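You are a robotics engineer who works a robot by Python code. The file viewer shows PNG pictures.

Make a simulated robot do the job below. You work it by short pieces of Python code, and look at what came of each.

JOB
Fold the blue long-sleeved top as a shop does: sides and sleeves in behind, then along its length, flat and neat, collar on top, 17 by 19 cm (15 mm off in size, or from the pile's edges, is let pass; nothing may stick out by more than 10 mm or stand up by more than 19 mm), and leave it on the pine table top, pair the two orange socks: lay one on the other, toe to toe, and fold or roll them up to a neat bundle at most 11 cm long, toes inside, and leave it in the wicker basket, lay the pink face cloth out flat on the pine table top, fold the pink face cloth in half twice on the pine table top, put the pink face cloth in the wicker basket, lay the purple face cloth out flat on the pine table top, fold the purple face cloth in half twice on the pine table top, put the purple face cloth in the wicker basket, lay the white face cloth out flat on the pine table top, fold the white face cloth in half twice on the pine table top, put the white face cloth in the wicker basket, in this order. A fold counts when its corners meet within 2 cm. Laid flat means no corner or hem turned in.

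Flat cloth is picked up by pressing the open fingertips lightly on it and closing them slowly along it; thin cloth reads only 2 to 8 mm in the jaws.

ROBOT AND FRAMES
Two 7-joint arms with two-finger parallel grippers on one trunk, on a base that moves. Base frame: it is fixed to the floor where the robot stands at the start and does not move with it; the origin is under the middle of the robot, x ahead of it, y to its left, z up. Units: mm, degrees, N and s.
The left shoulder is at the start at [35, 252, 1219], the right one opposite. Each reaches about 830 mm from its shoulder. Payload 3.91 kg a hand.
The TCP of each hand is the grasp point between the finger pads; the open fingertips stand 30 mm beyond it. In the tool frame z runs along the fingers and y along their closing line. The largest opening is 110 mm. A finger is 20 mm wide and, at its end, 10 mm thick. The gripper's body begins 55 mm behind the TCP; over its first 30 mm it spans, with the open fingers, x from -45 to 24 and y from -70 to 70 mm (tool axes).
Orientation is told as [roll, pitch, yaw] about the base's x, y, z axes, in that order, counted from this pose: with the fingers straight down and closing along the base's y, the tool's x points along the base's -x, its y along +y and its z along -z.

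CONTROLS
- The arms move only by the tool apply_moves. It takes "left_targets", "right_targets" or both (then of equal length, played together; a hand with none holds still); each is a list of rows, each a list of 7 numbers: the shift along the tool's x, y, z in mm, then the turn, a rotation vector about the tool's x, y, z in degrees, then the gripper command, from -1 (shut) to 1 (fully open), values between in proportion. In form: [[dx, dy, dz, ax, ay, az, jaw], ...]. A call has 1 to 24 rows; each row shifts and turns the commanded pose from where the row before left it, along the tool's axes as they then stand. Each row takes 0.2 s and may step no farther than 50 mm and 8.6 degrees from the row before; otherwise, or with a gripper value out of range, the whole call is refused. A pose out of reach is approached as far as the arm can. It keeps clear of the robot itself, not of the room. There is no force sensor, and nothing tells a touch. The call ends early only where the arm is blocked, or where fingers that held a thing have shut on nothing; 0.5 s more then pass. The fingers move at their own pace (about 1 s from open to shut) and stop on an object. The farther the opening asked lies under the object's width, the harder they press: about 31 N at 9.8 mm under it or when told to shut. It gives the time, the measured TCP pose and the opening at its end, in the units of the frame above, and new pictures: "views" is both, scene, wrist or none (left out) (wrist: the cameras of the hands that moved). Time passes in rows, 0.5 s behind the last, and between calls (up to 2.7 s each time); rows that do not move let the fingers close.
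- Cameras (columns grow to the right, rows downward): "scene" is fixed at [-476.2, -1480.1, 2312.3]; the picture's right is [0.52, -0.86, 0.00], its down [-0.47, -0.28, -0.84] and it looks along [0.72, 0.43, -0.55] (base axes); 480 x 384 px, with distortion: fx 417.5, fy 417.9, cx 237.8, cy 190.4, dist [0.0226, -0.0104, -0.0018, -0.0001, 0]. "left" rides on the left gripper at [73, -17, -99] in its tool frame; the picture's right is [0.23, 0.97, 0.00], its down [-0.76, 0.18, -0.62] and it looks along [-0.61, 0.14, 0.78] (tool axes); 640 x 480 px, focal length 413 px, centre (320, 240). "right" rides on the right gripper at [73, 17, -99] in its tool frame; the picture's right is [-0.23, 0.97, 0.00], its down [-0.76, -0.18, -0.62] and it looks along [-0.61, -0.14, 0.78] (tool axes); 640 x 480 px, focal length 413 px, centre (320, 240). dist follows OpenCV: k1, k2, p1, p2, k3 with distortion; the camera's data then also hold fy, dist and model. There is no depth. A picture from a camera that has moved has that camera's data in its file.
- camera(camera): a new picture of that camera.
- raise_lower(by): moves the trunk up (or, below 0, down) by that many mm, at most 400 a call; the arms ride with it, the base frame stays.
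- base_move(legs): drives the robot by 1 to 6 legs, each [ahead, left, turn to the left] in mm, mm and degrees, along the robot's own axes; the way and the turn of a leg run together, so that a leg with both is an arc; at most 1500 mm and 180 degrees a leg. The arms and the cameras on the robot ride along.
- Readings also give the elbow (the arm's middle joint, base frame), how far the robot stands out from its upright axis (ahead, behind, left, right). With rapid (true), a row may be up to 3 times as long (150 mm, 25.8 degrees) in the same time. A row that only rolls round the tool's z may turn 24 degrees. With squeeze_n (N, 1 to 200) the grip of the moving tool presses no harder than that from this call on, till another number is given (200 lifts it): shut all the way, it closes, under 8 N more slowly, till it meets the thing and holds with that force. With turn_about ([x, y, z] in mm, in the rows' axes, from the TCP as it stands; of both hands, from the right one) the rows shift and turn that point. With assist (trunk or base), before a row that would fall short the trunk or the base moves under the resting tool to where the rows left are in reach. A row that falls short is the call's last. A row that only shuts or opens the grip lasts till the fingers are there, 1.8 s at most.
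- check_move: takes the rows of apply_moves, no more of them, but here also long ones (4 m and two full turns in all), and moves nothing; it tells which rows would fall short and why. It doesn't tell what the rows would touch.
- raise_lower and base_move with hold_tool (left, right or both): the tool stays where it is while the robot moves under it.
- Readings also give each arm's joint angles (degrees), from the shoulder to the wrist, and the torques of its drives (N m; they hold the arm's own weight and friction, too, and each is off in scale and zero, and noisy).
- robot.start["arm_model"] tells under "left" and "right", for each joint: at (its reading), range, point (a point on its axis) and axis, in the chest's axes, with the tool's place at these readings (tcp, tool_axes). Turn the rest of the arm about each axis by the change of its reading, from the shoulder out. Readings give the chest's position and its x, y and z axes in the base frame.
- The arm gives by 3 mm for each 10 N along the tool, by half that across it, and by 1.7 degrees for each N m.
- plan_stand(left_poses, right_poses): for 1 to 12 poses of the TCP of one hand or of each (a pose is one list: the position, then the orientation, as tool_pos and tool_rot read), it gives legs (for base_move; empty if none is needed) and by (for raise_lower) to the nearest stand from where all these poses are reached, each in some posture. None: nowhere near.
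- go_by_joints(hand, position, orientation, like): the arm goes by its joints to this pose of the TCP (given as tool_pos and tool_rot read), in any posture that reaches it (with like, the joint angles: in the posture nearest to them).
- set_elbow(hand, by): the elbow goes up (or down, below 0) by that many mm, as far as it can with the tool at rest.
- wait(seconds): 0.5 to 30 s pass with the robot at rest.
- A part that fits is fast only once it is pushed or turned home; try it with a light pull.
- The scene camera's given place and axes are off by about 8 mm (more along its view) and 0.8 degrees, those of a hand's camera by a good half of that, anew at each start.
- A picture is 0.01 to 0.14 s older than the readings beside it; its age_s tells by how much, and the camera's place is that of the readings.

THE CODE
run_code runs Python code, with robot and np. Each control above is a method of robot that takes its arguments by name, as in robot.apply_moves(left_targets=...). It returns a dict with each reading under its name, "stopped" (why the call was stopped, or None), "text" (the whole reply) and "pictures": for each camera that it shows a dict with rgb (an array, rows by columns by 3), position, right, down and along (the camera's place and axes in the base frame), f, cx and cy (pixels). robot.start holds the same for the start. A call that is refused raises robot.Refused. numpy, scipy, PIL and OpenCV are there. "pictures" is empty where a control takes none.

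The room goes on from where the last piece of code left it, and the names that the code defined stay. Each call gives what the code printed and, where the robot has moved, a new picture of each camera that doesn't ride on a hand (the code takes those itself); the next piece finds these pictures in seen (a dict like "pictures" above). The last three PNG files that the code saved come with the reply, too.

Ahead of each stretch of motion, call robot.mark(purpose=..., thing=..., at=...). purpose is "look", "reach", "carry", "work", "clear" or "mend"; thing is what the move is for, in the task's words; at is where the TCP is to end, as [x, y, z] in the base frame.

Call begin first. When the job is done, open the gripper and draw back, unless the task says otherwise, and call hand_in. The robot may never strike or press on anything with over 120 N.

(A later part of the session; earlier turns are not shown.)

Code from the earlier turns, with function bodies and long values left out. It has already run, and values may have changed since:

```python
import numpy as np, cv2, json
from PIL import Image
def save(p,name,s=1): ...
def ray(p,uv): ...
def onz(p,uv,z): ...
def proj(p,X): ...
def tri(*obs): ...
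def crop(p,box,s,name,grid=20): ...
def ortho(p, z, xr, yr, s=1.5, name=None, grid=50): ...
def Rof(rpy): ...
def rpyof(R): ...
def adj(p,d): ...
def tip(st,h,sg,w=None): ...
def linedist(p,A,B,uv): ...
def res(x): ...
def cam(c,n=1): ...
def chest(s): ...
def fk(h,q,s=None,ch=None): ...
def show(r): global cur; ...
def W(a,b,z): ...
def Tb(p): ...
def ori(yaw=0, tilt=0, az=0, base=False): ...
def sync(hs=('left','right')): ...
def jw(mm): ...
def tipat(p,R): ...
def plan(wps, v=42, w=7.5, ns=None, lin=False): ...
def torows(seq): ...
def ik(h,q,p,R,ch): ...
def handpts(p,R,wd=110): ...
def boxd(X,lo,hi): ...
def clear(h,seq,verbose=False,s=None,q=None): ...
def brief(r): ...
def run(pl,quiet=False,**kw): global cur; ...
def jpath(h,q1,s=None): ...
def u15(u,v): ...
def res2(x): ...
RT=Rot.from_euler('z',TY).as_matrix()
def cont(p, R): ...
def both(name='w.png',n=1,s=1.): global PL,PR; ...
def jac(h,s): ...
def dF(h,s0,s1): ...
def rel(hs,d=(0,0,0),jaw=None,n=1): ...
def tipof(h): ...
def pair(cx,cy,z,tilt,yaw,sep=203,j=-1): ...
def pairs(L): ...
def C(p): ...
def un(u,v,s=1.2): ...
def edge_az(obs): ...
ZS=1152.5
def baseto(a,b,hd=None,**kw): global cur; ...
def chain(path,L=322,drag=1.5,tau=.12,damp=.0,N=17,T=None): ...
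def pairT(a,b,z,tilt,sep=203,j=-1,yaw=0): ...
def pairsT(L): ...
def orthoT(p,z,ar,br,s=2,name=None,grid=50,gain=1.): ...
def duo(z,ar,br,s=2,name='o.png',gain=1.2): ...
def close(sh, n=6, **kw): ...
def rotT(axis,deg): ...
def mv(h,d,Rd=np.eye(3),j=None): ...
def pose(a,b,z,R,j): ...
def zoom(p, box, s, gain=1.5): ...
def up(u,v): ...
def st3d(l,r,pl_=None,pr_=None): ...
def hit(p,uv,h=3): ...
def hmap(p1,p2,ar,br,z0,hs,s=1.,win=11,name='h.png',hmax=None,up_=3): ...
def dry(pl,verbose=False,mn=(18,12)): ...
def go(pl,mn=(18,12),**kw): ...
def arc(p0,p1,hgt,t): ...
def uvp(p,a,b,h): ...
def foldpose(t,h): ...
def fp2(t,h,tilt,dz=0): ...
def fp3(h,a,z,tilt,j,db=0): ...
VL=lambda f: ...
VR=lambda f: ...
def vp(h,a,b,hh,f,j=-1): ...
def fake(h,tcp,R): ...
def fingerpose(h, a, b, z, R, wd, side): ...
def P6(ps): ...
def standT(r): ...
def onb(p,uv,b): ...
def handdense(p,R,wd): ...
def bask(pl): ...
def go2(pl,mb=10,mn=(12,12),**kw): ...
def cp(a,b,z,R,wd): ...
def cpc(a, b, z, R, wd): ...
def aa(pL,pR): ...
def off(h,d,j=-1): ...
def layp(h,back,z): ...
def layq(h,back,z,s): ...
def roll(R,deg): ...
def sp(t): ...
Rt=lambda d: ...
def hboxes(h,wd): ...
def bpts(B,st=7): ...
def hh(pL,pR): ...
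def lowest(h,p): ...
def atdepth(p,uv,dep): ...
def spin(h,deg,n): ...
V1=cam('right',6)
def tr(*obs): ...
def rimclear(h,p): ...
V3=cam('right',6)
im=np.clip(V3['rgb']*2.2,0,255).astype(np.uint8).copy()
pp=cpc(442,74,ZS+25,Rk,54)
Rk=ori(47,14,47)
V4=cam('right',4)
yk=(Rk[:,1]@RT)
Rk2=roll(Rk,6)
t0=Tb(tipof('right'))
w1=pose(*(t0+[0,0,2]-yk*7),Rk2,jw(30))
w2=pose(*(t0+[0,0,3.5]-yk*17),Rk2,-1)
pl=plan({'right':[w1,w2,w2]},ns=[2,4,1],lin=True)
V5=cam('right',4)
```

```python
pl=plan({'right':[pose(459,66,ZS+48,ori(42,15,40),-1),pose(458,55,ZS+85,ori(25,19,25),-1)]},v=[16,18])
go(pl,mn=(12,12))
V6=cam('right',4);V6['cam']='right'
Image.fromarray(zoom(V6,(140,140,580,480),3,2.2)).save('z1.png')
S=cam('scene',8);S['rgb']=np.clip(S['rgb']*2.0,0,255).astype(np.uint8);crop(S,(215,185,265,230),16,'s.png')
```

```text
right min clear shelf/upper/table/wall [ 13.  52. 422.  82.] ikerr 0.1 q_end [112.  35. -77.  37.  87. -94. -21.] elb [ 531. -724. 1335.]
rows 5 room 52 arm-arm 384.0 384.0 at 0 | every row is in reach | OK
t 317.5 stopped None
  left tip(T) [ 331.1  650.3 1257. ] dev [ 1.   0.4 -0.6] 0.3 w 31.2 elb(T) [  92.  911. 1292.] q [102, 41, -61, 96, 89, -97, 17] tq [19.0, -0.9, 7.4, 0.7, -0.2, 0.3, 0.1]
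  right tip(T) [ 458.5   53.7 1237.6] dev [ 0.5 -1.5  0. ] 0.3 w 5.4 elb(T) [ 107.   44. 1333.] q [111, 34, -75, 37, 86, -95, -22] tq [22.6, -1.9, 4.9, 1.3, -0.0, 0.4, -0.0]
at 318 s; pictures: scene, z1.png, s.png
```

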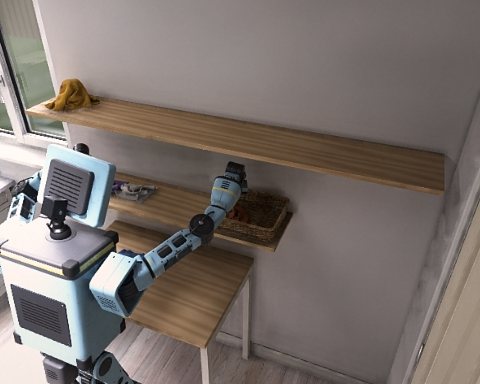

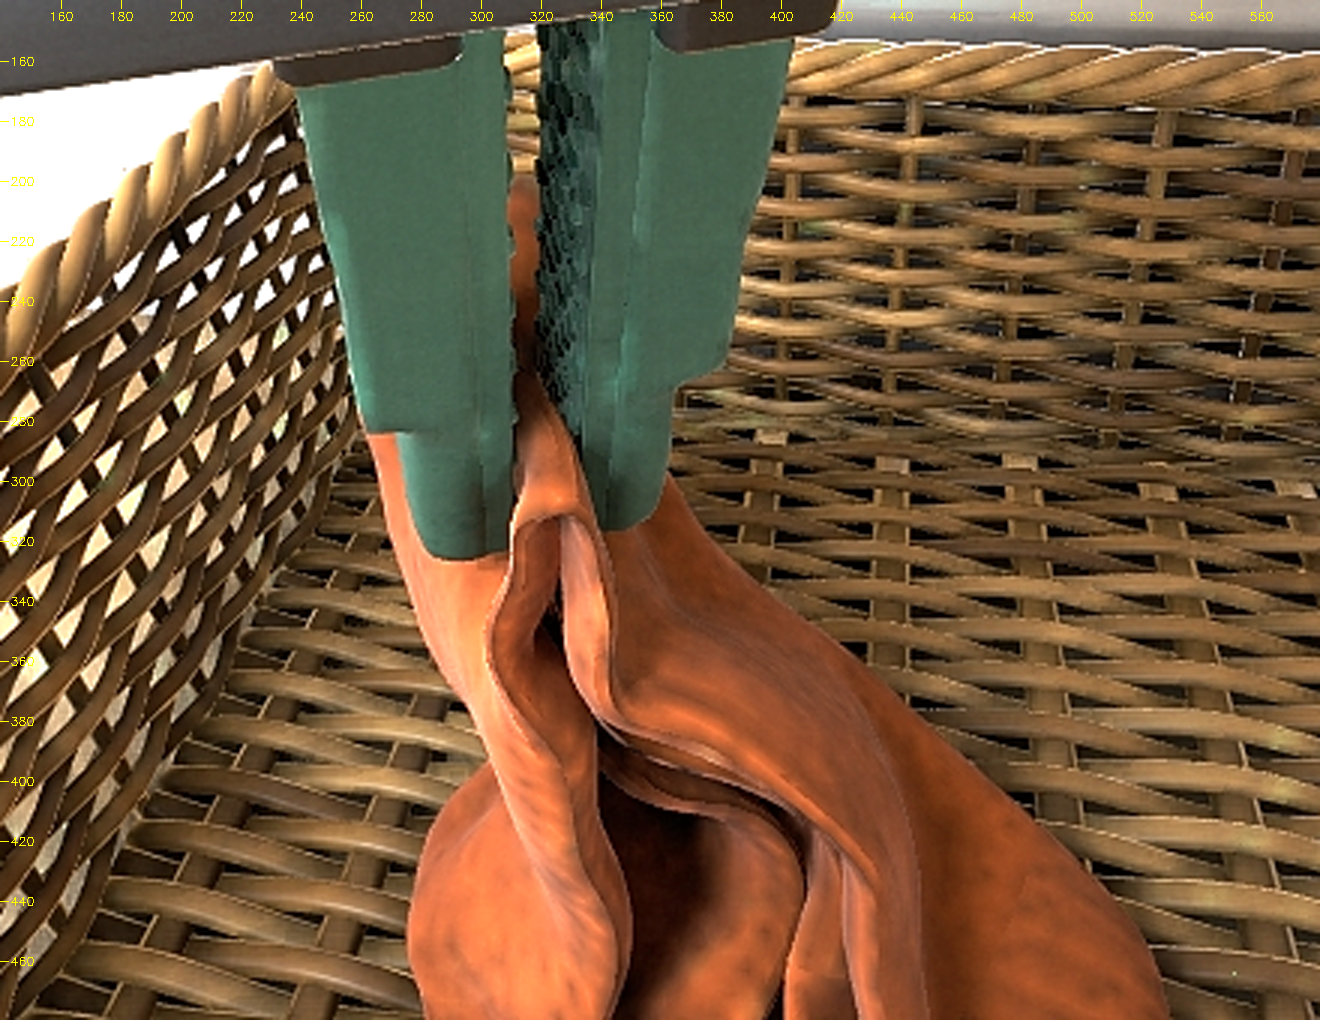

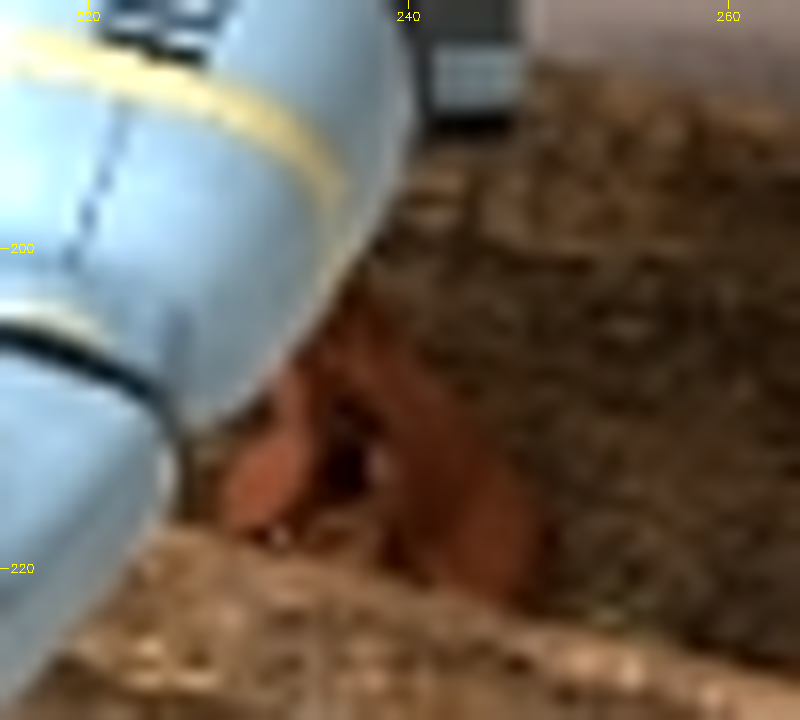

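```python
pl=plan({'right':[pose(450,50,ZS+120,ori(12,28,10),-1),pose(445,45,ZS+150,ori(0,38,0),-1)]},v=[22,18])
go(pl,mn=(12,12))
V7=cam('right',4);V7['cam']='right'
Image.fromarray(zoom(V7,(140,140,580,480),2,2.2)).save('z1.png')
S=cam('scene',12);S['rgb']=np.clip(S['rgb']*2.0,0,255).astype(np.uint8);crop(S,(210,175,270,230),14,'s.png')
PL=cam('left',3);PL['cam']='left';Image.fromarray(zoom(PL,(320,100,640,300),3,1.6)).save('z.png')
```

```text
right min clear shelf/upper/table/wall [ 81.  22. 427. 102.] ikerr 0.1 q_end [112.  50. -73.  71.  76. -84.  20.] elb [ 488. -805. 1325.]
rows 5 room 22 arm-arm 384.0 384.0 at 0 | every row is in reach | OK
t 319.1 stopped None
  left tip(T) [ 331.2  650.3 1256.8] dev [ 1.1  0.4 -0.8] 0.3 w 31.2 elb(T) [  92.  911. 1292.] q [102, 41, -61, 96, 89, -97, 17] tq [19.2, -1.2, 7.3, 0.9, -0.2, 0.3, 0.1]
  right tip(T) [ 446.4   44.  1301.8] dev [ 1.5 -1.2 -0.6] 0.4 w 5.4 elb(T) [  50.  -31. 1328.] q [113, 50, -75, 71, 78, -83, 19] tq [19.0, -1.8, 7.7, 0.1, -0.2, 0.6, -0.0]
at 320 s; pictures: scene, z1.png, s.png, z.png
```

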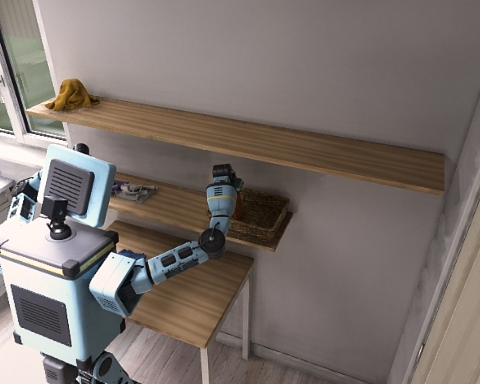

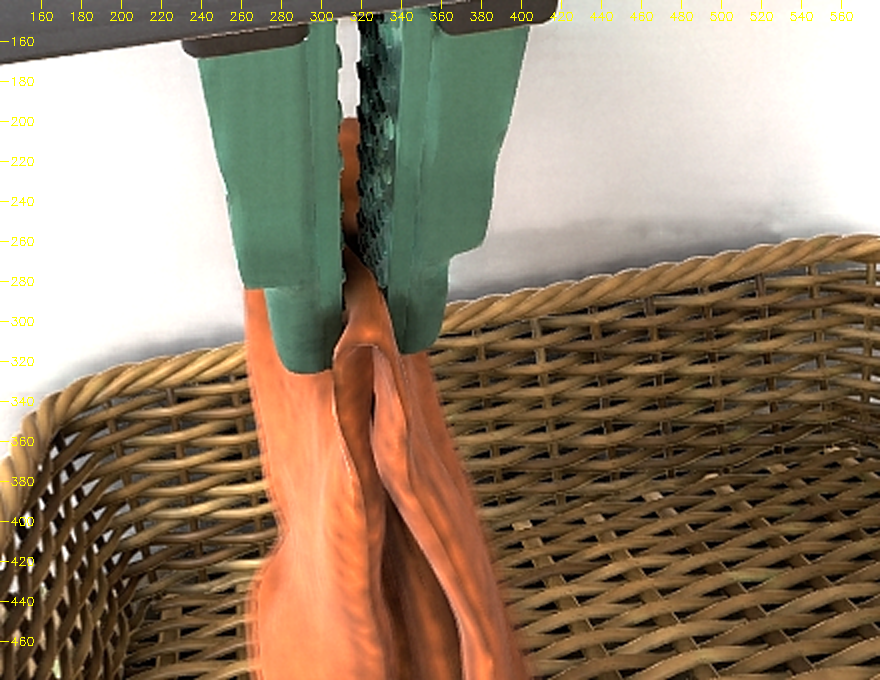

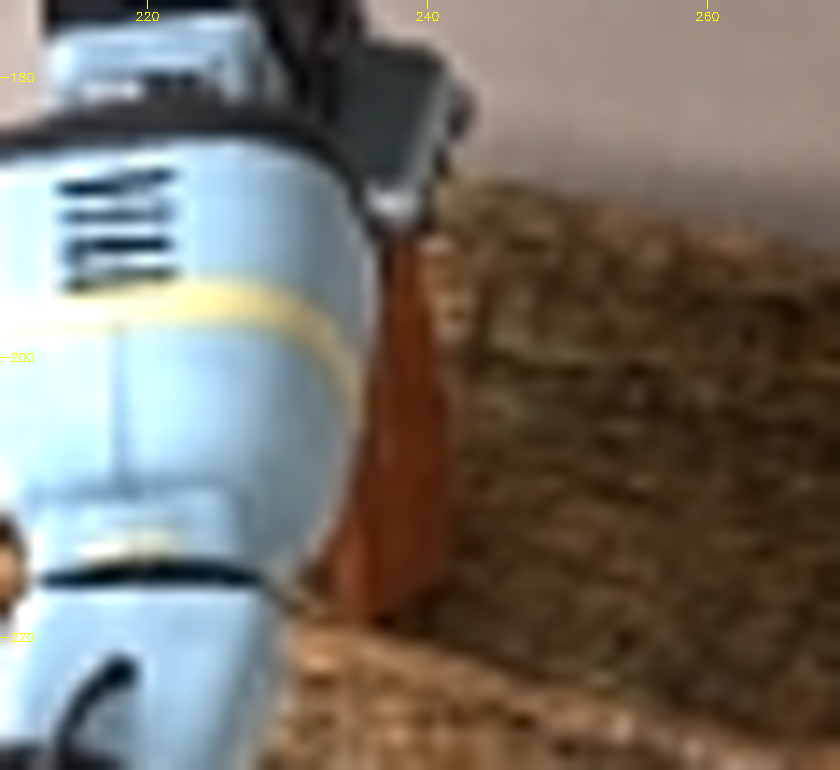

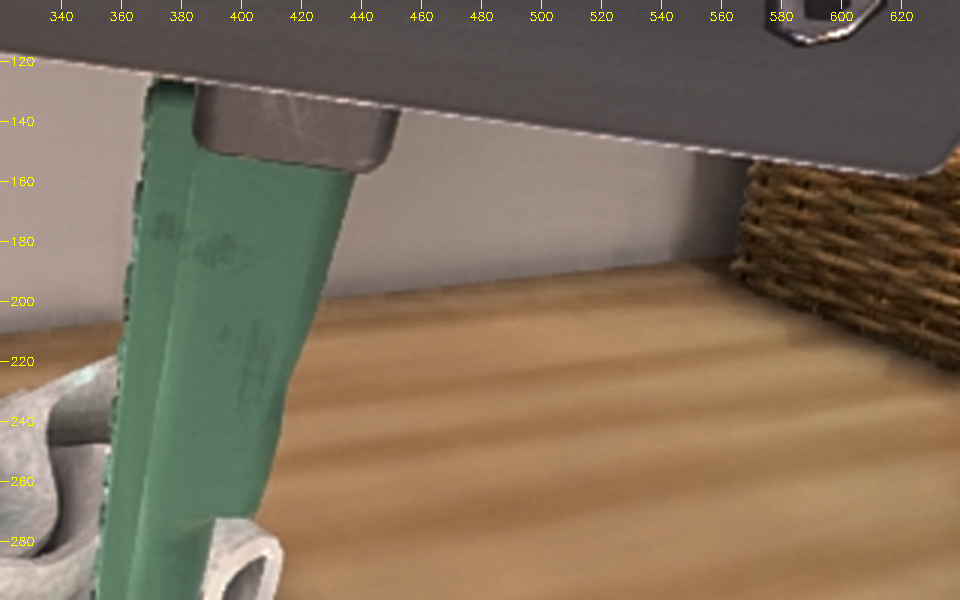

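```python
Rz=lambda f,l=0:rotT((1,0,0),l)@Rt(f)@ori(0)
pl=plan({'right':[pose(443,68,ZS+148,Rz(37),-1),pose(443,58,ZS+128,Rz(33),-1),pose(443,25,ZS+100,Rz(26,-3),-1),pose(443,-10,ZS+74,Rz(20,-6),-1),pose(443,-38,ZS+62,Rz(17,-8),-1)]},v=[18,14,22,22,18])
print([rimclear('right',p)[0] for p in pl['right']])
go(pl,mn=(12,12))
def look(n=4,box=(80,140,560,480),g=2.2):
    global PR
    PR=cam('right',n);PR['cam']='right';Image.fromarray(zoom(PR,box,2.5,g)).save('z1.png')
    S=cam('scene',10);S['rgb']=np.clip(S['rgb']*2.0,0,255).astype(np.uint8);crop(S,(210,175,280,235),12,'s.png')
look()
```

```text
[88, 72, 68, 65, 71, 75, 67, 59, 54, 51]
right min clear shelf/upper/table/wall [ 57.  22. 427. 142.] ikerr 0.1 q_end [111.  42. -83.  44.  77. -92.  -0.] elb [ 517. -761. 1326.]
rows 9 room 22 arm-arm 384.0 384.0 at 0 | every row is in reach | OK
t 322.6 stopped None
  left tip(T) [ 331.2  650.4 1256.8] dev [ 1.1  0.5 -0.8] 0.3 w 31.2 elb(T) [  92.  911. 1292.] q [102, 41, -61, 96, 89, -97, 17] tq [19.2, -1.3, 7.3, 0.7, -0.1, 0.4, 0.1]
  right tip(T) [ 443.9  -39.  1214. ] dev [ 1.  -1.2 -0.5] 0.3 w 5.4 elb(T) [  87.   11. 1326.] q [111, 41, -82, 43, 77, -92, -1] tq [21.7, -1.0, 5.3, 1.4, -0.3, 0.4, 0.0]
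at 323 s; pictures: scene, z1.png, s.png
```

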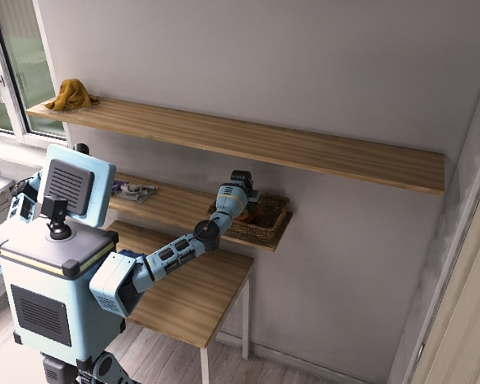

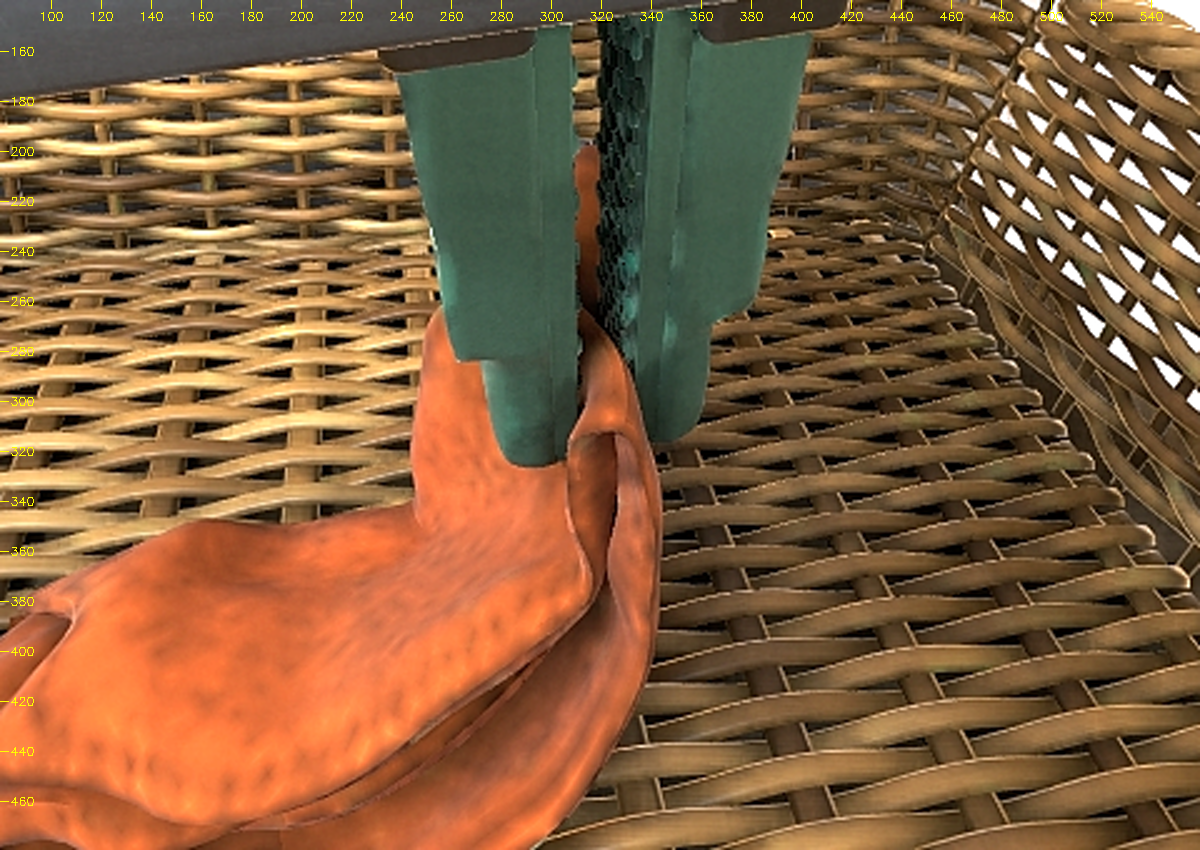

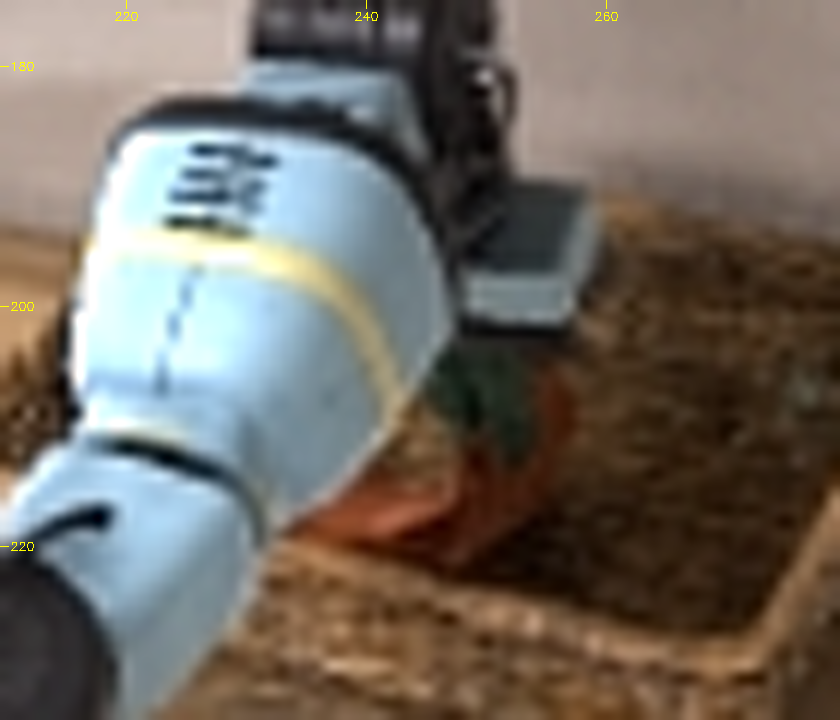

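```python
Image.fromarray(zoom(PR,(0,200,440,480),3,2.2)).save('z1.png')
orthoT(PR,ZS+25,(370,540),(-90,130),4,'o.png',gain=2.2)
print(Tb(np.array(C(PR)['position']))-[0,0,ZS])
```

```text
[336.18 -10.97 159.77]
at 323 s; pictures: z1.png, o.png
```

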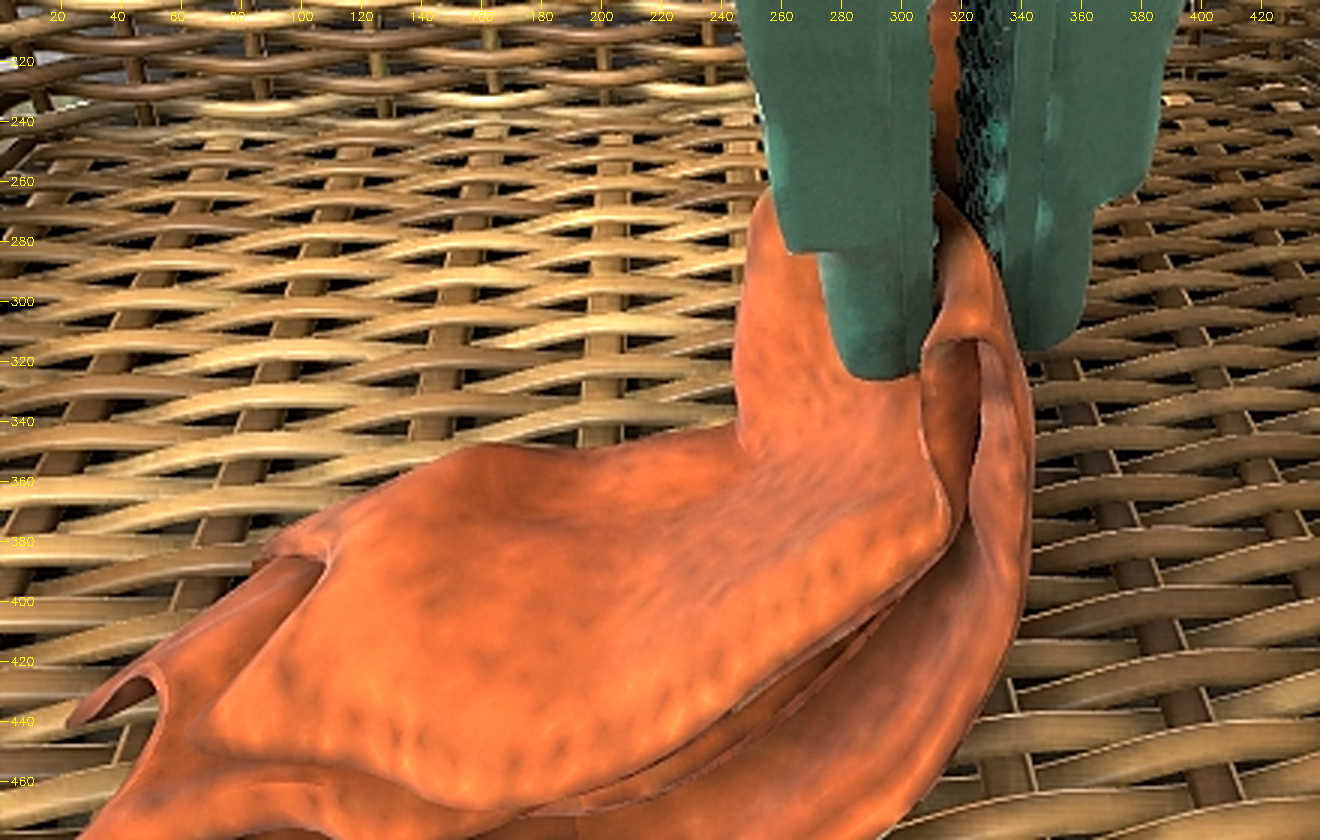

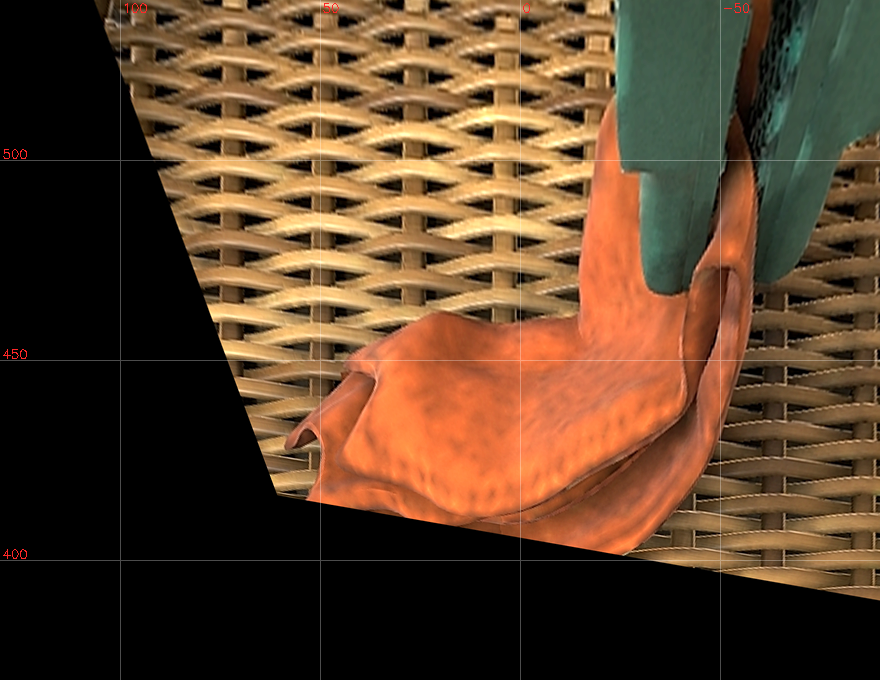

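```python
Ry=lambda f,l,y:rotT((1,0,0),l)@Rt(f)@ori(y)
pl=plan({'right':[pose(436,-20,ZS+76,Ry(15,-8,3),-1),pose(426,10,ZS+76,Ry(13,-8,7),-1),pose(417,36,ZS+66,Ry(12,-8,10),-1)]},v=[16,16,14])
print([rimclear('right',p)[0] for p in pl['right']])
go(pl,mn=(12,12))
look(box=(80,200,560,480))
orthoT(PR,ZS+25,(350,520),(-60,130),4,'o.png',gain=2.2);
```

```text
[51, 65, 67, 64, 61, 55, 46]
right min clear shelf/upper/table/wall [ 57.  57. 427. 142.] ikerr 0.0 q_end [ 112.   41.  -83.   58.   79. -100.    3.] elb [ 517. -760. 1329.]
rows 6 room 57 arm-arm 384.0 384.0 at 0 | every row is in reach | OK
t 324.6 stopped None
  left tip(T) [ 331.1  650.3 1257. ] dev [ 1.   0.4 -0.6] 0.3 w 31.2 elb(T) [  92.  911. 1292.] q [102, 41, -61, 96, 89, -98, 17] tq [19.1, -0.7, 7.4, 0.6, -0.2, 0.4, 0.1]
  right tip(T) [ 417.9   34.5 1217.8] dev [ 1.1 -1.5 -0.7] 0.3 w 5.4 elb(T) [  86.   11. 1330.] q [113, 41, -84, 57, 80, -100, 3] tq [21.1, -1.8, 6.7, 0.7, -0.2, 0.1, -0.1]
at 325 s; pictures: scene, z1.png, s.png, o.png
```

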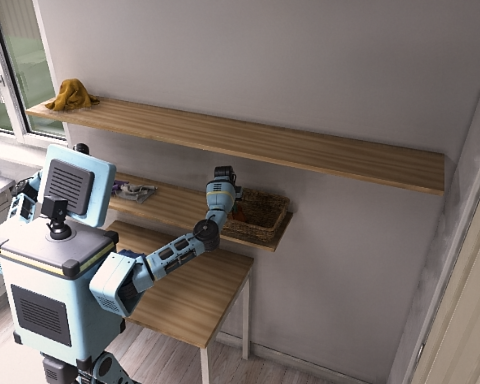

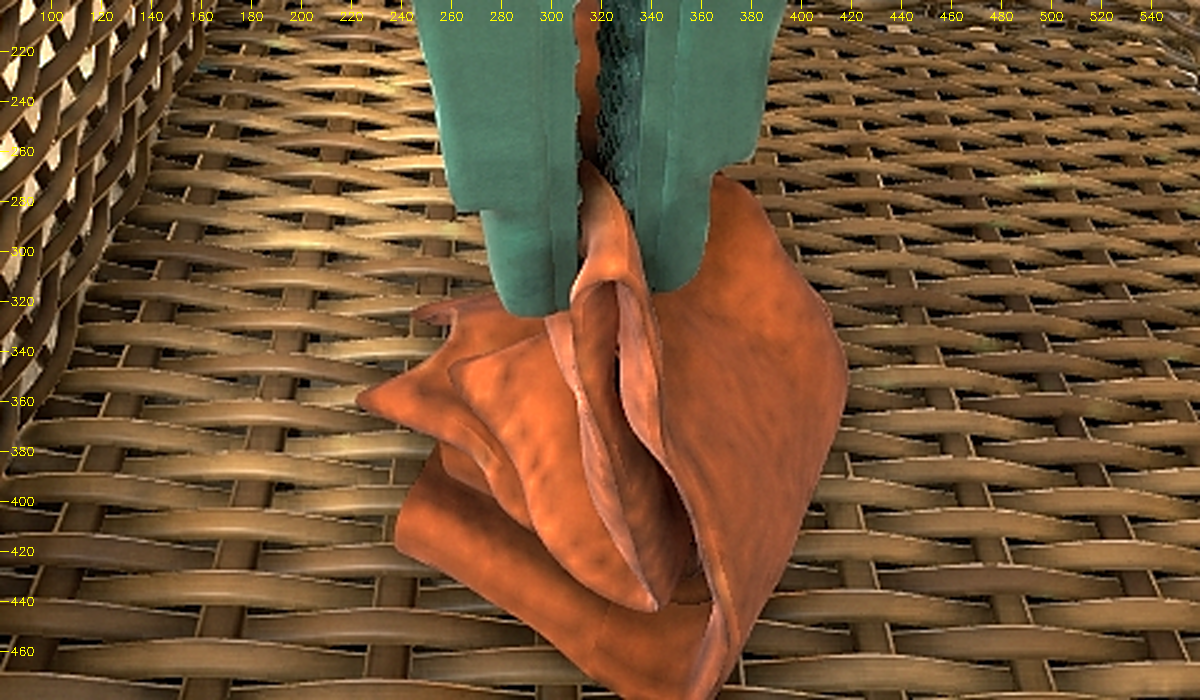

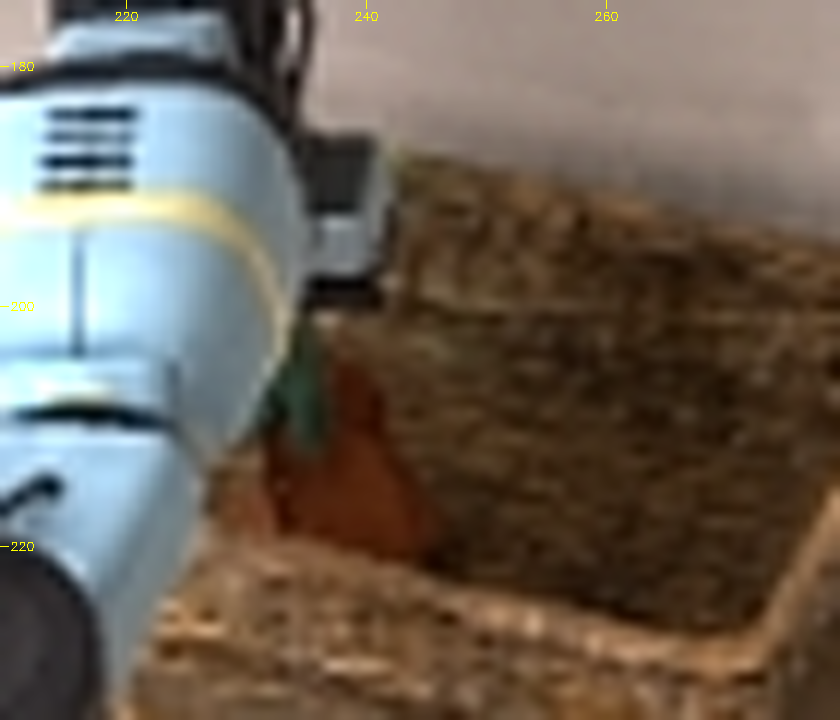

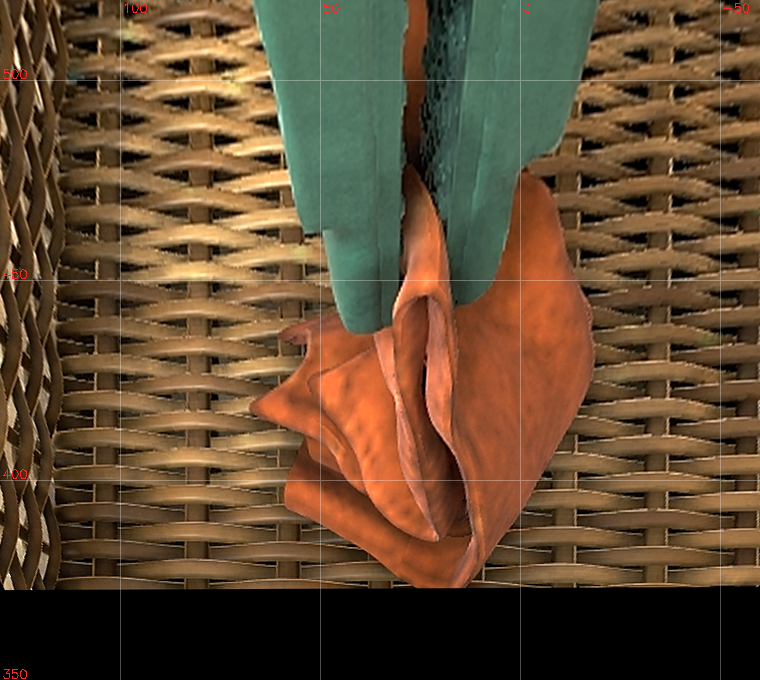

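```python
pl=plan({'right':[pose(422,54,ZS+60,Ry(12,-6,0),-1),pose(428,72,ZS+48,Ry(12,-4,-12),-1)]},v=[12,11])
print([rimclear('right',p)[0] for p in pl['right']])
go(pl,mn=(12,12))
look(box=(80,200,560,480))
orthoT(PR,ZS+25,(350,520),(-60,130),4,'o.png',gain=2.2);
```

```text
[46, 43, 42, 35, 27]
right min clear shelf/upper/table/wall [ 45.  66. 426. 135.] ikerr 0.3 q_end [110.  39. -82.  57.  82. -98.  29.] elb [ 525. -748. 1319.]
rows 4 room 69 arm-arm 384.0 384.0 at 0 | every row is in reach | OK
t 325.9 stopped None
  left tip(T) [ 331.2  650.1 1256.9] dev [ 1.1  0.2 -0.7] 0.3 w 31.2 elb(T) [  92.  911. 1292.] q [102, 41, -61, 96, 89, -98, 17] tq [19.2, -1.2, 7.2, 0.7, -0.2, 0.4, 0.1]
  right tip(T) [ 429.1   70.8 1200.1] dev [ 1.2 -1.3 -0.4] 0.3 w 5.4 elb(T) [  98.   23. 1318.] q [109, 39, -81, 56, 81, -98, 28] tq [22.9, -0.7, 6.4, 0.7, -0.2, 0.0, 0.1]
at 326 s; pictures: scene, z1.png, s.png, o.png
```

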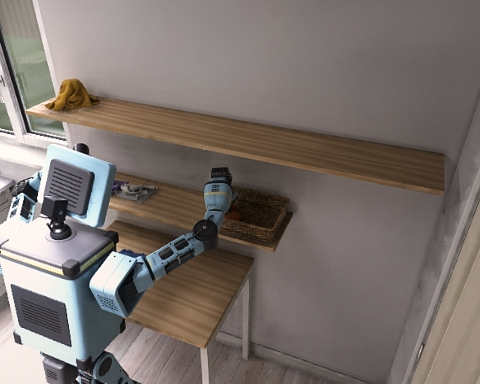

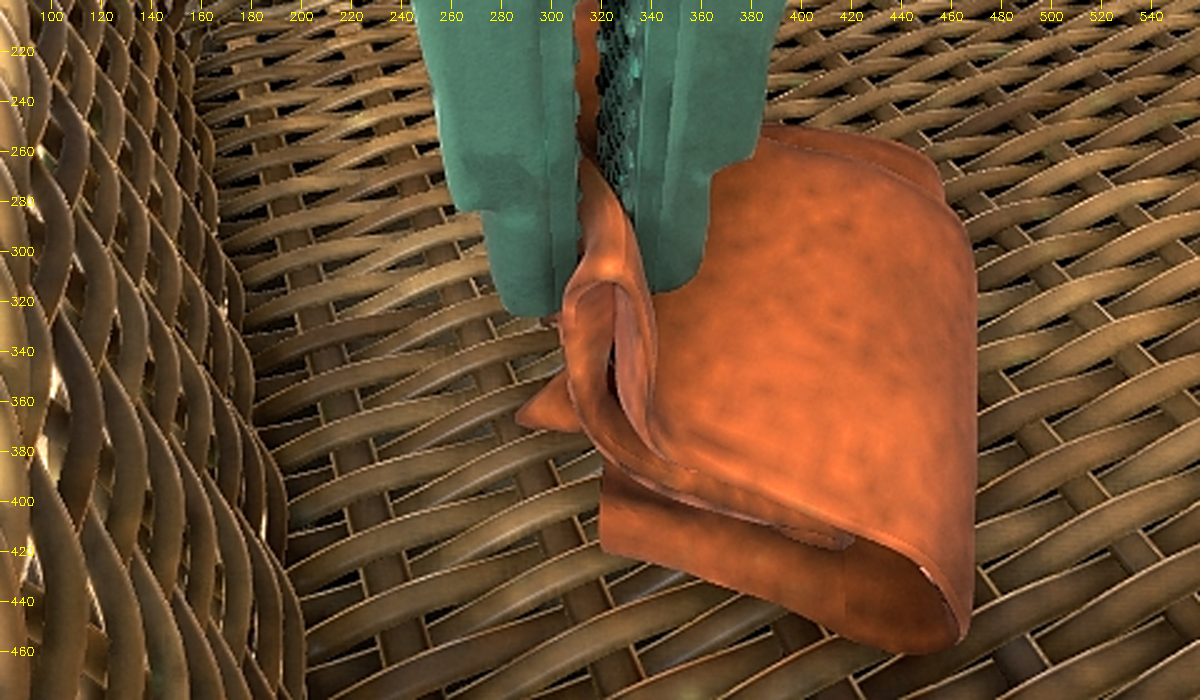

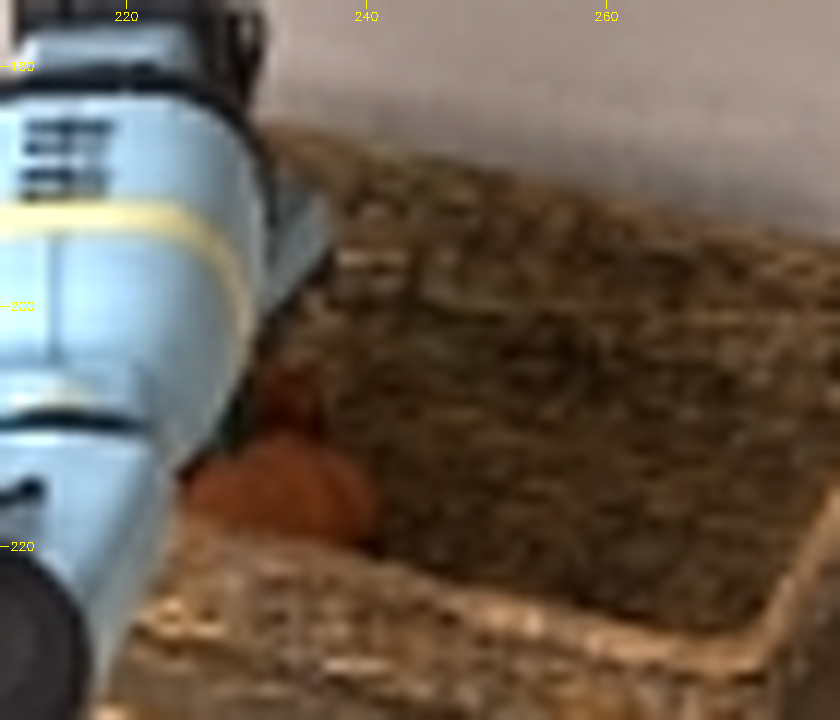

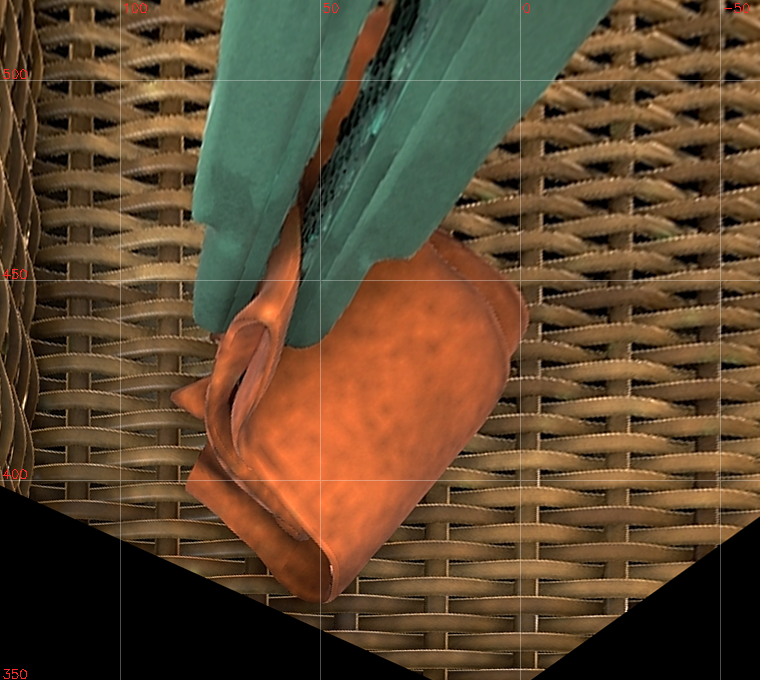

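```python
Rw=Ry(13,-3,-26)
pl=plan({'right':[pose(432,77,ZS+38,Ry(12,-4,-19),-1),pose(433,78,ZS+23,Rw,-1),pose(436,82,ZS+31,Rw,jw(18)),pose(450,92,ZS+38,Rw,jw(18)),pose(450,92,ZS+62,Rw,jw(18)),pose(400,60,ZS+105,Ry(12,-3,-10),jw(70))]},ns=[1,2,2,2,1,3])
print([rimclear('right',p)[0] for p in pl['right']])
go(pl,mn=(12,12))
look(box=(80,200,560,480));V8=PR
orthoT(PR,ZS+25,(350,520),(-40,130),4,'o.png',gain=2.2);
```

```text
[27, 21, 19, 14, 14, 7, 2, -2, 0, 5, 10, 22]
right min clear shelf/upper/table/wall [ 20.  26. 422. 103.] ikerr 0.2 q_end [ 115.   42.  -80.   59.   84. -104.   26.] elb [ 512. -762. 1342.]
rows 11 room 26 arm-arm 384.0 384.0 at 0 | every row is in reach | OK
t 329.3 stopped None
  left tip(T) [ 331.3  650.4 1256.7] dev [ 1.2  0.5 -0.9] 0.3 w 31.2 elb(T) [  92.  911. 1292.] q [102, 41, -61, 96, 89, -97, 17] tq [19.0, -1.2, 7.2, 0.7, -0.1, 0.4, 0.1]
  right tip(T) [ 400.9   58.7 1257.7] dev [ 1.  -1.4  0.2] 0.3 w 70.2 elb(T) [  82.   11. 1341.] q [114, 41, -79, 58, 83, -105, 26] tq [21.3, -0.8, 6.7, 1.2, -0.1, 0.1, 0.0]
at 329 s; pictures: scene, z1.png, s.png, o.png
```

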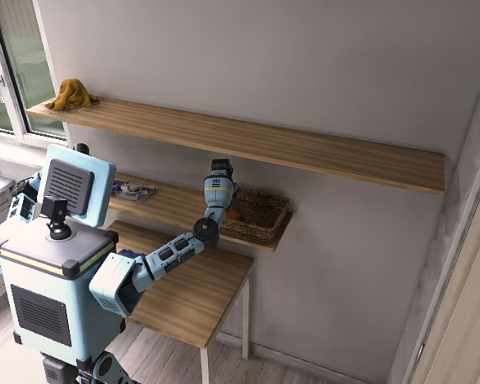

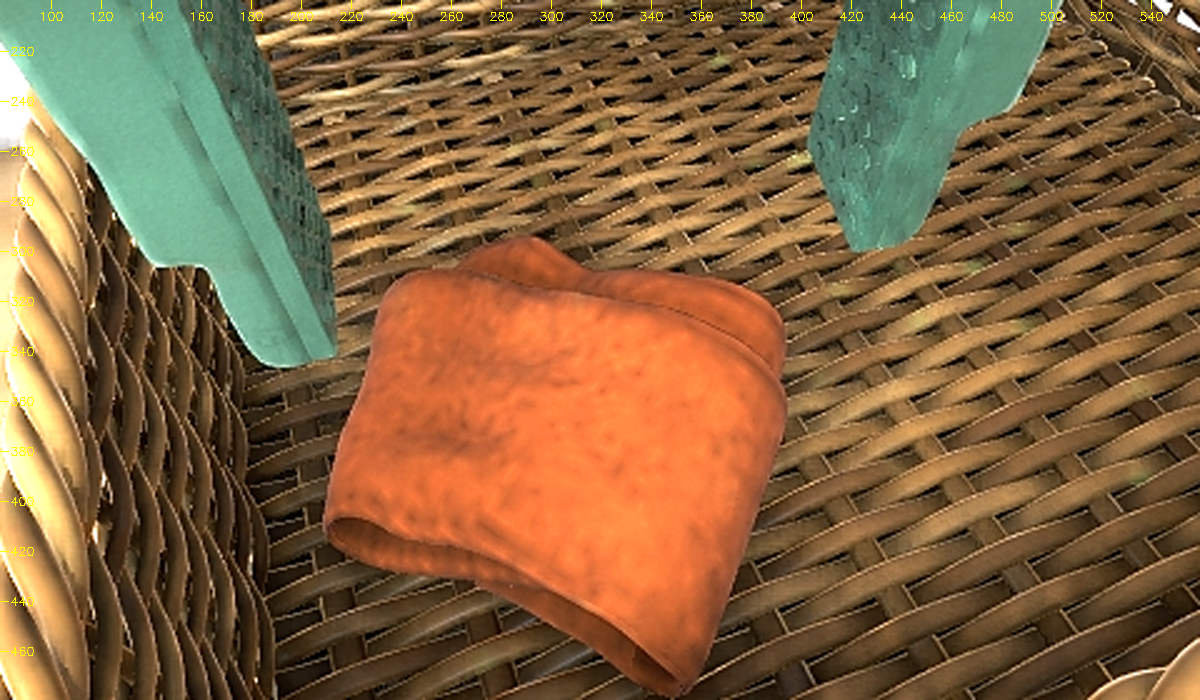

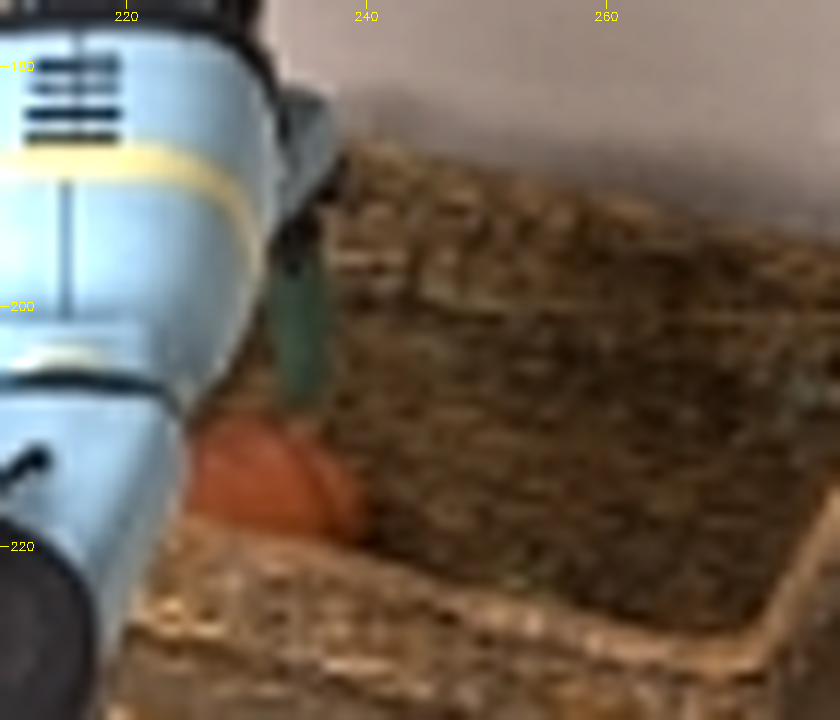

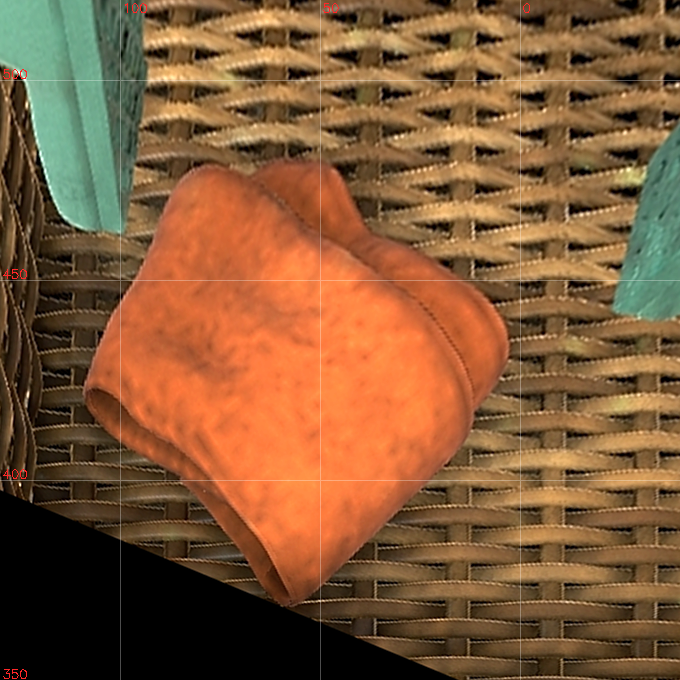

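```python
Rk=ori(46,10,46)
pl=plan({'right':[cpc(414,42,ZS+92,Rk,104)]},w=8.3)
print([rimclear('right',p)[0] for p in pl['right']])
go(pl,mn=(12,12))
look(box=(80,200,560,480));V9=PR
Image.fromarray(np.hstack([orthoT(p,ZS+25,(350,520),(-40,130),4,gain=2.0) for p in(V8,V9)])).save('o.png')
H,Q=hmap(V8,V9,(350,500),(-20,130),ZS,list(np.arange(0,60,1.)),up_=5)
```

```text
[22, 22, 22, 22, 22, 24, 24, 18]
right min clear shelf/upper/table/wall [ 91.  26. 427. 118.] ikerr 0.2 q_end [ 114.   35.  -78.   35.   88. -106.  -43.] elb [ 529. -725. 1347.]
rows 7 room 27 arm-arm 384.0 384.0 at 0 | every row is in reach | OK
t 331.2 stopped None
  left tip(T) [ 331.3  650.6 1256.8] dev [ 1.2  0.7 -0.8] 0.3 w 31.2 elb(T) [  92.  911. 1292.] q [102, 41, -61, 96, 89, -97, 17] tq [19.0, -1.2, 7.3, 0.8, -0.1, 0.4, 0.1]
  right tip(T) [ 414.6   41.2 1246.5] dev [ 0.7 -0.8  0.4] 0.5 w 104.4 elb(T) [ 105.   47. 1347.] q [114, 34, -78, 34, 87, -106, -45] tq [21.7, -0.5, 5.1, 1.8, 0.1, 0.2, -0.1]
at 331 s; pictures: scene, s.png, o.png, h.png
```

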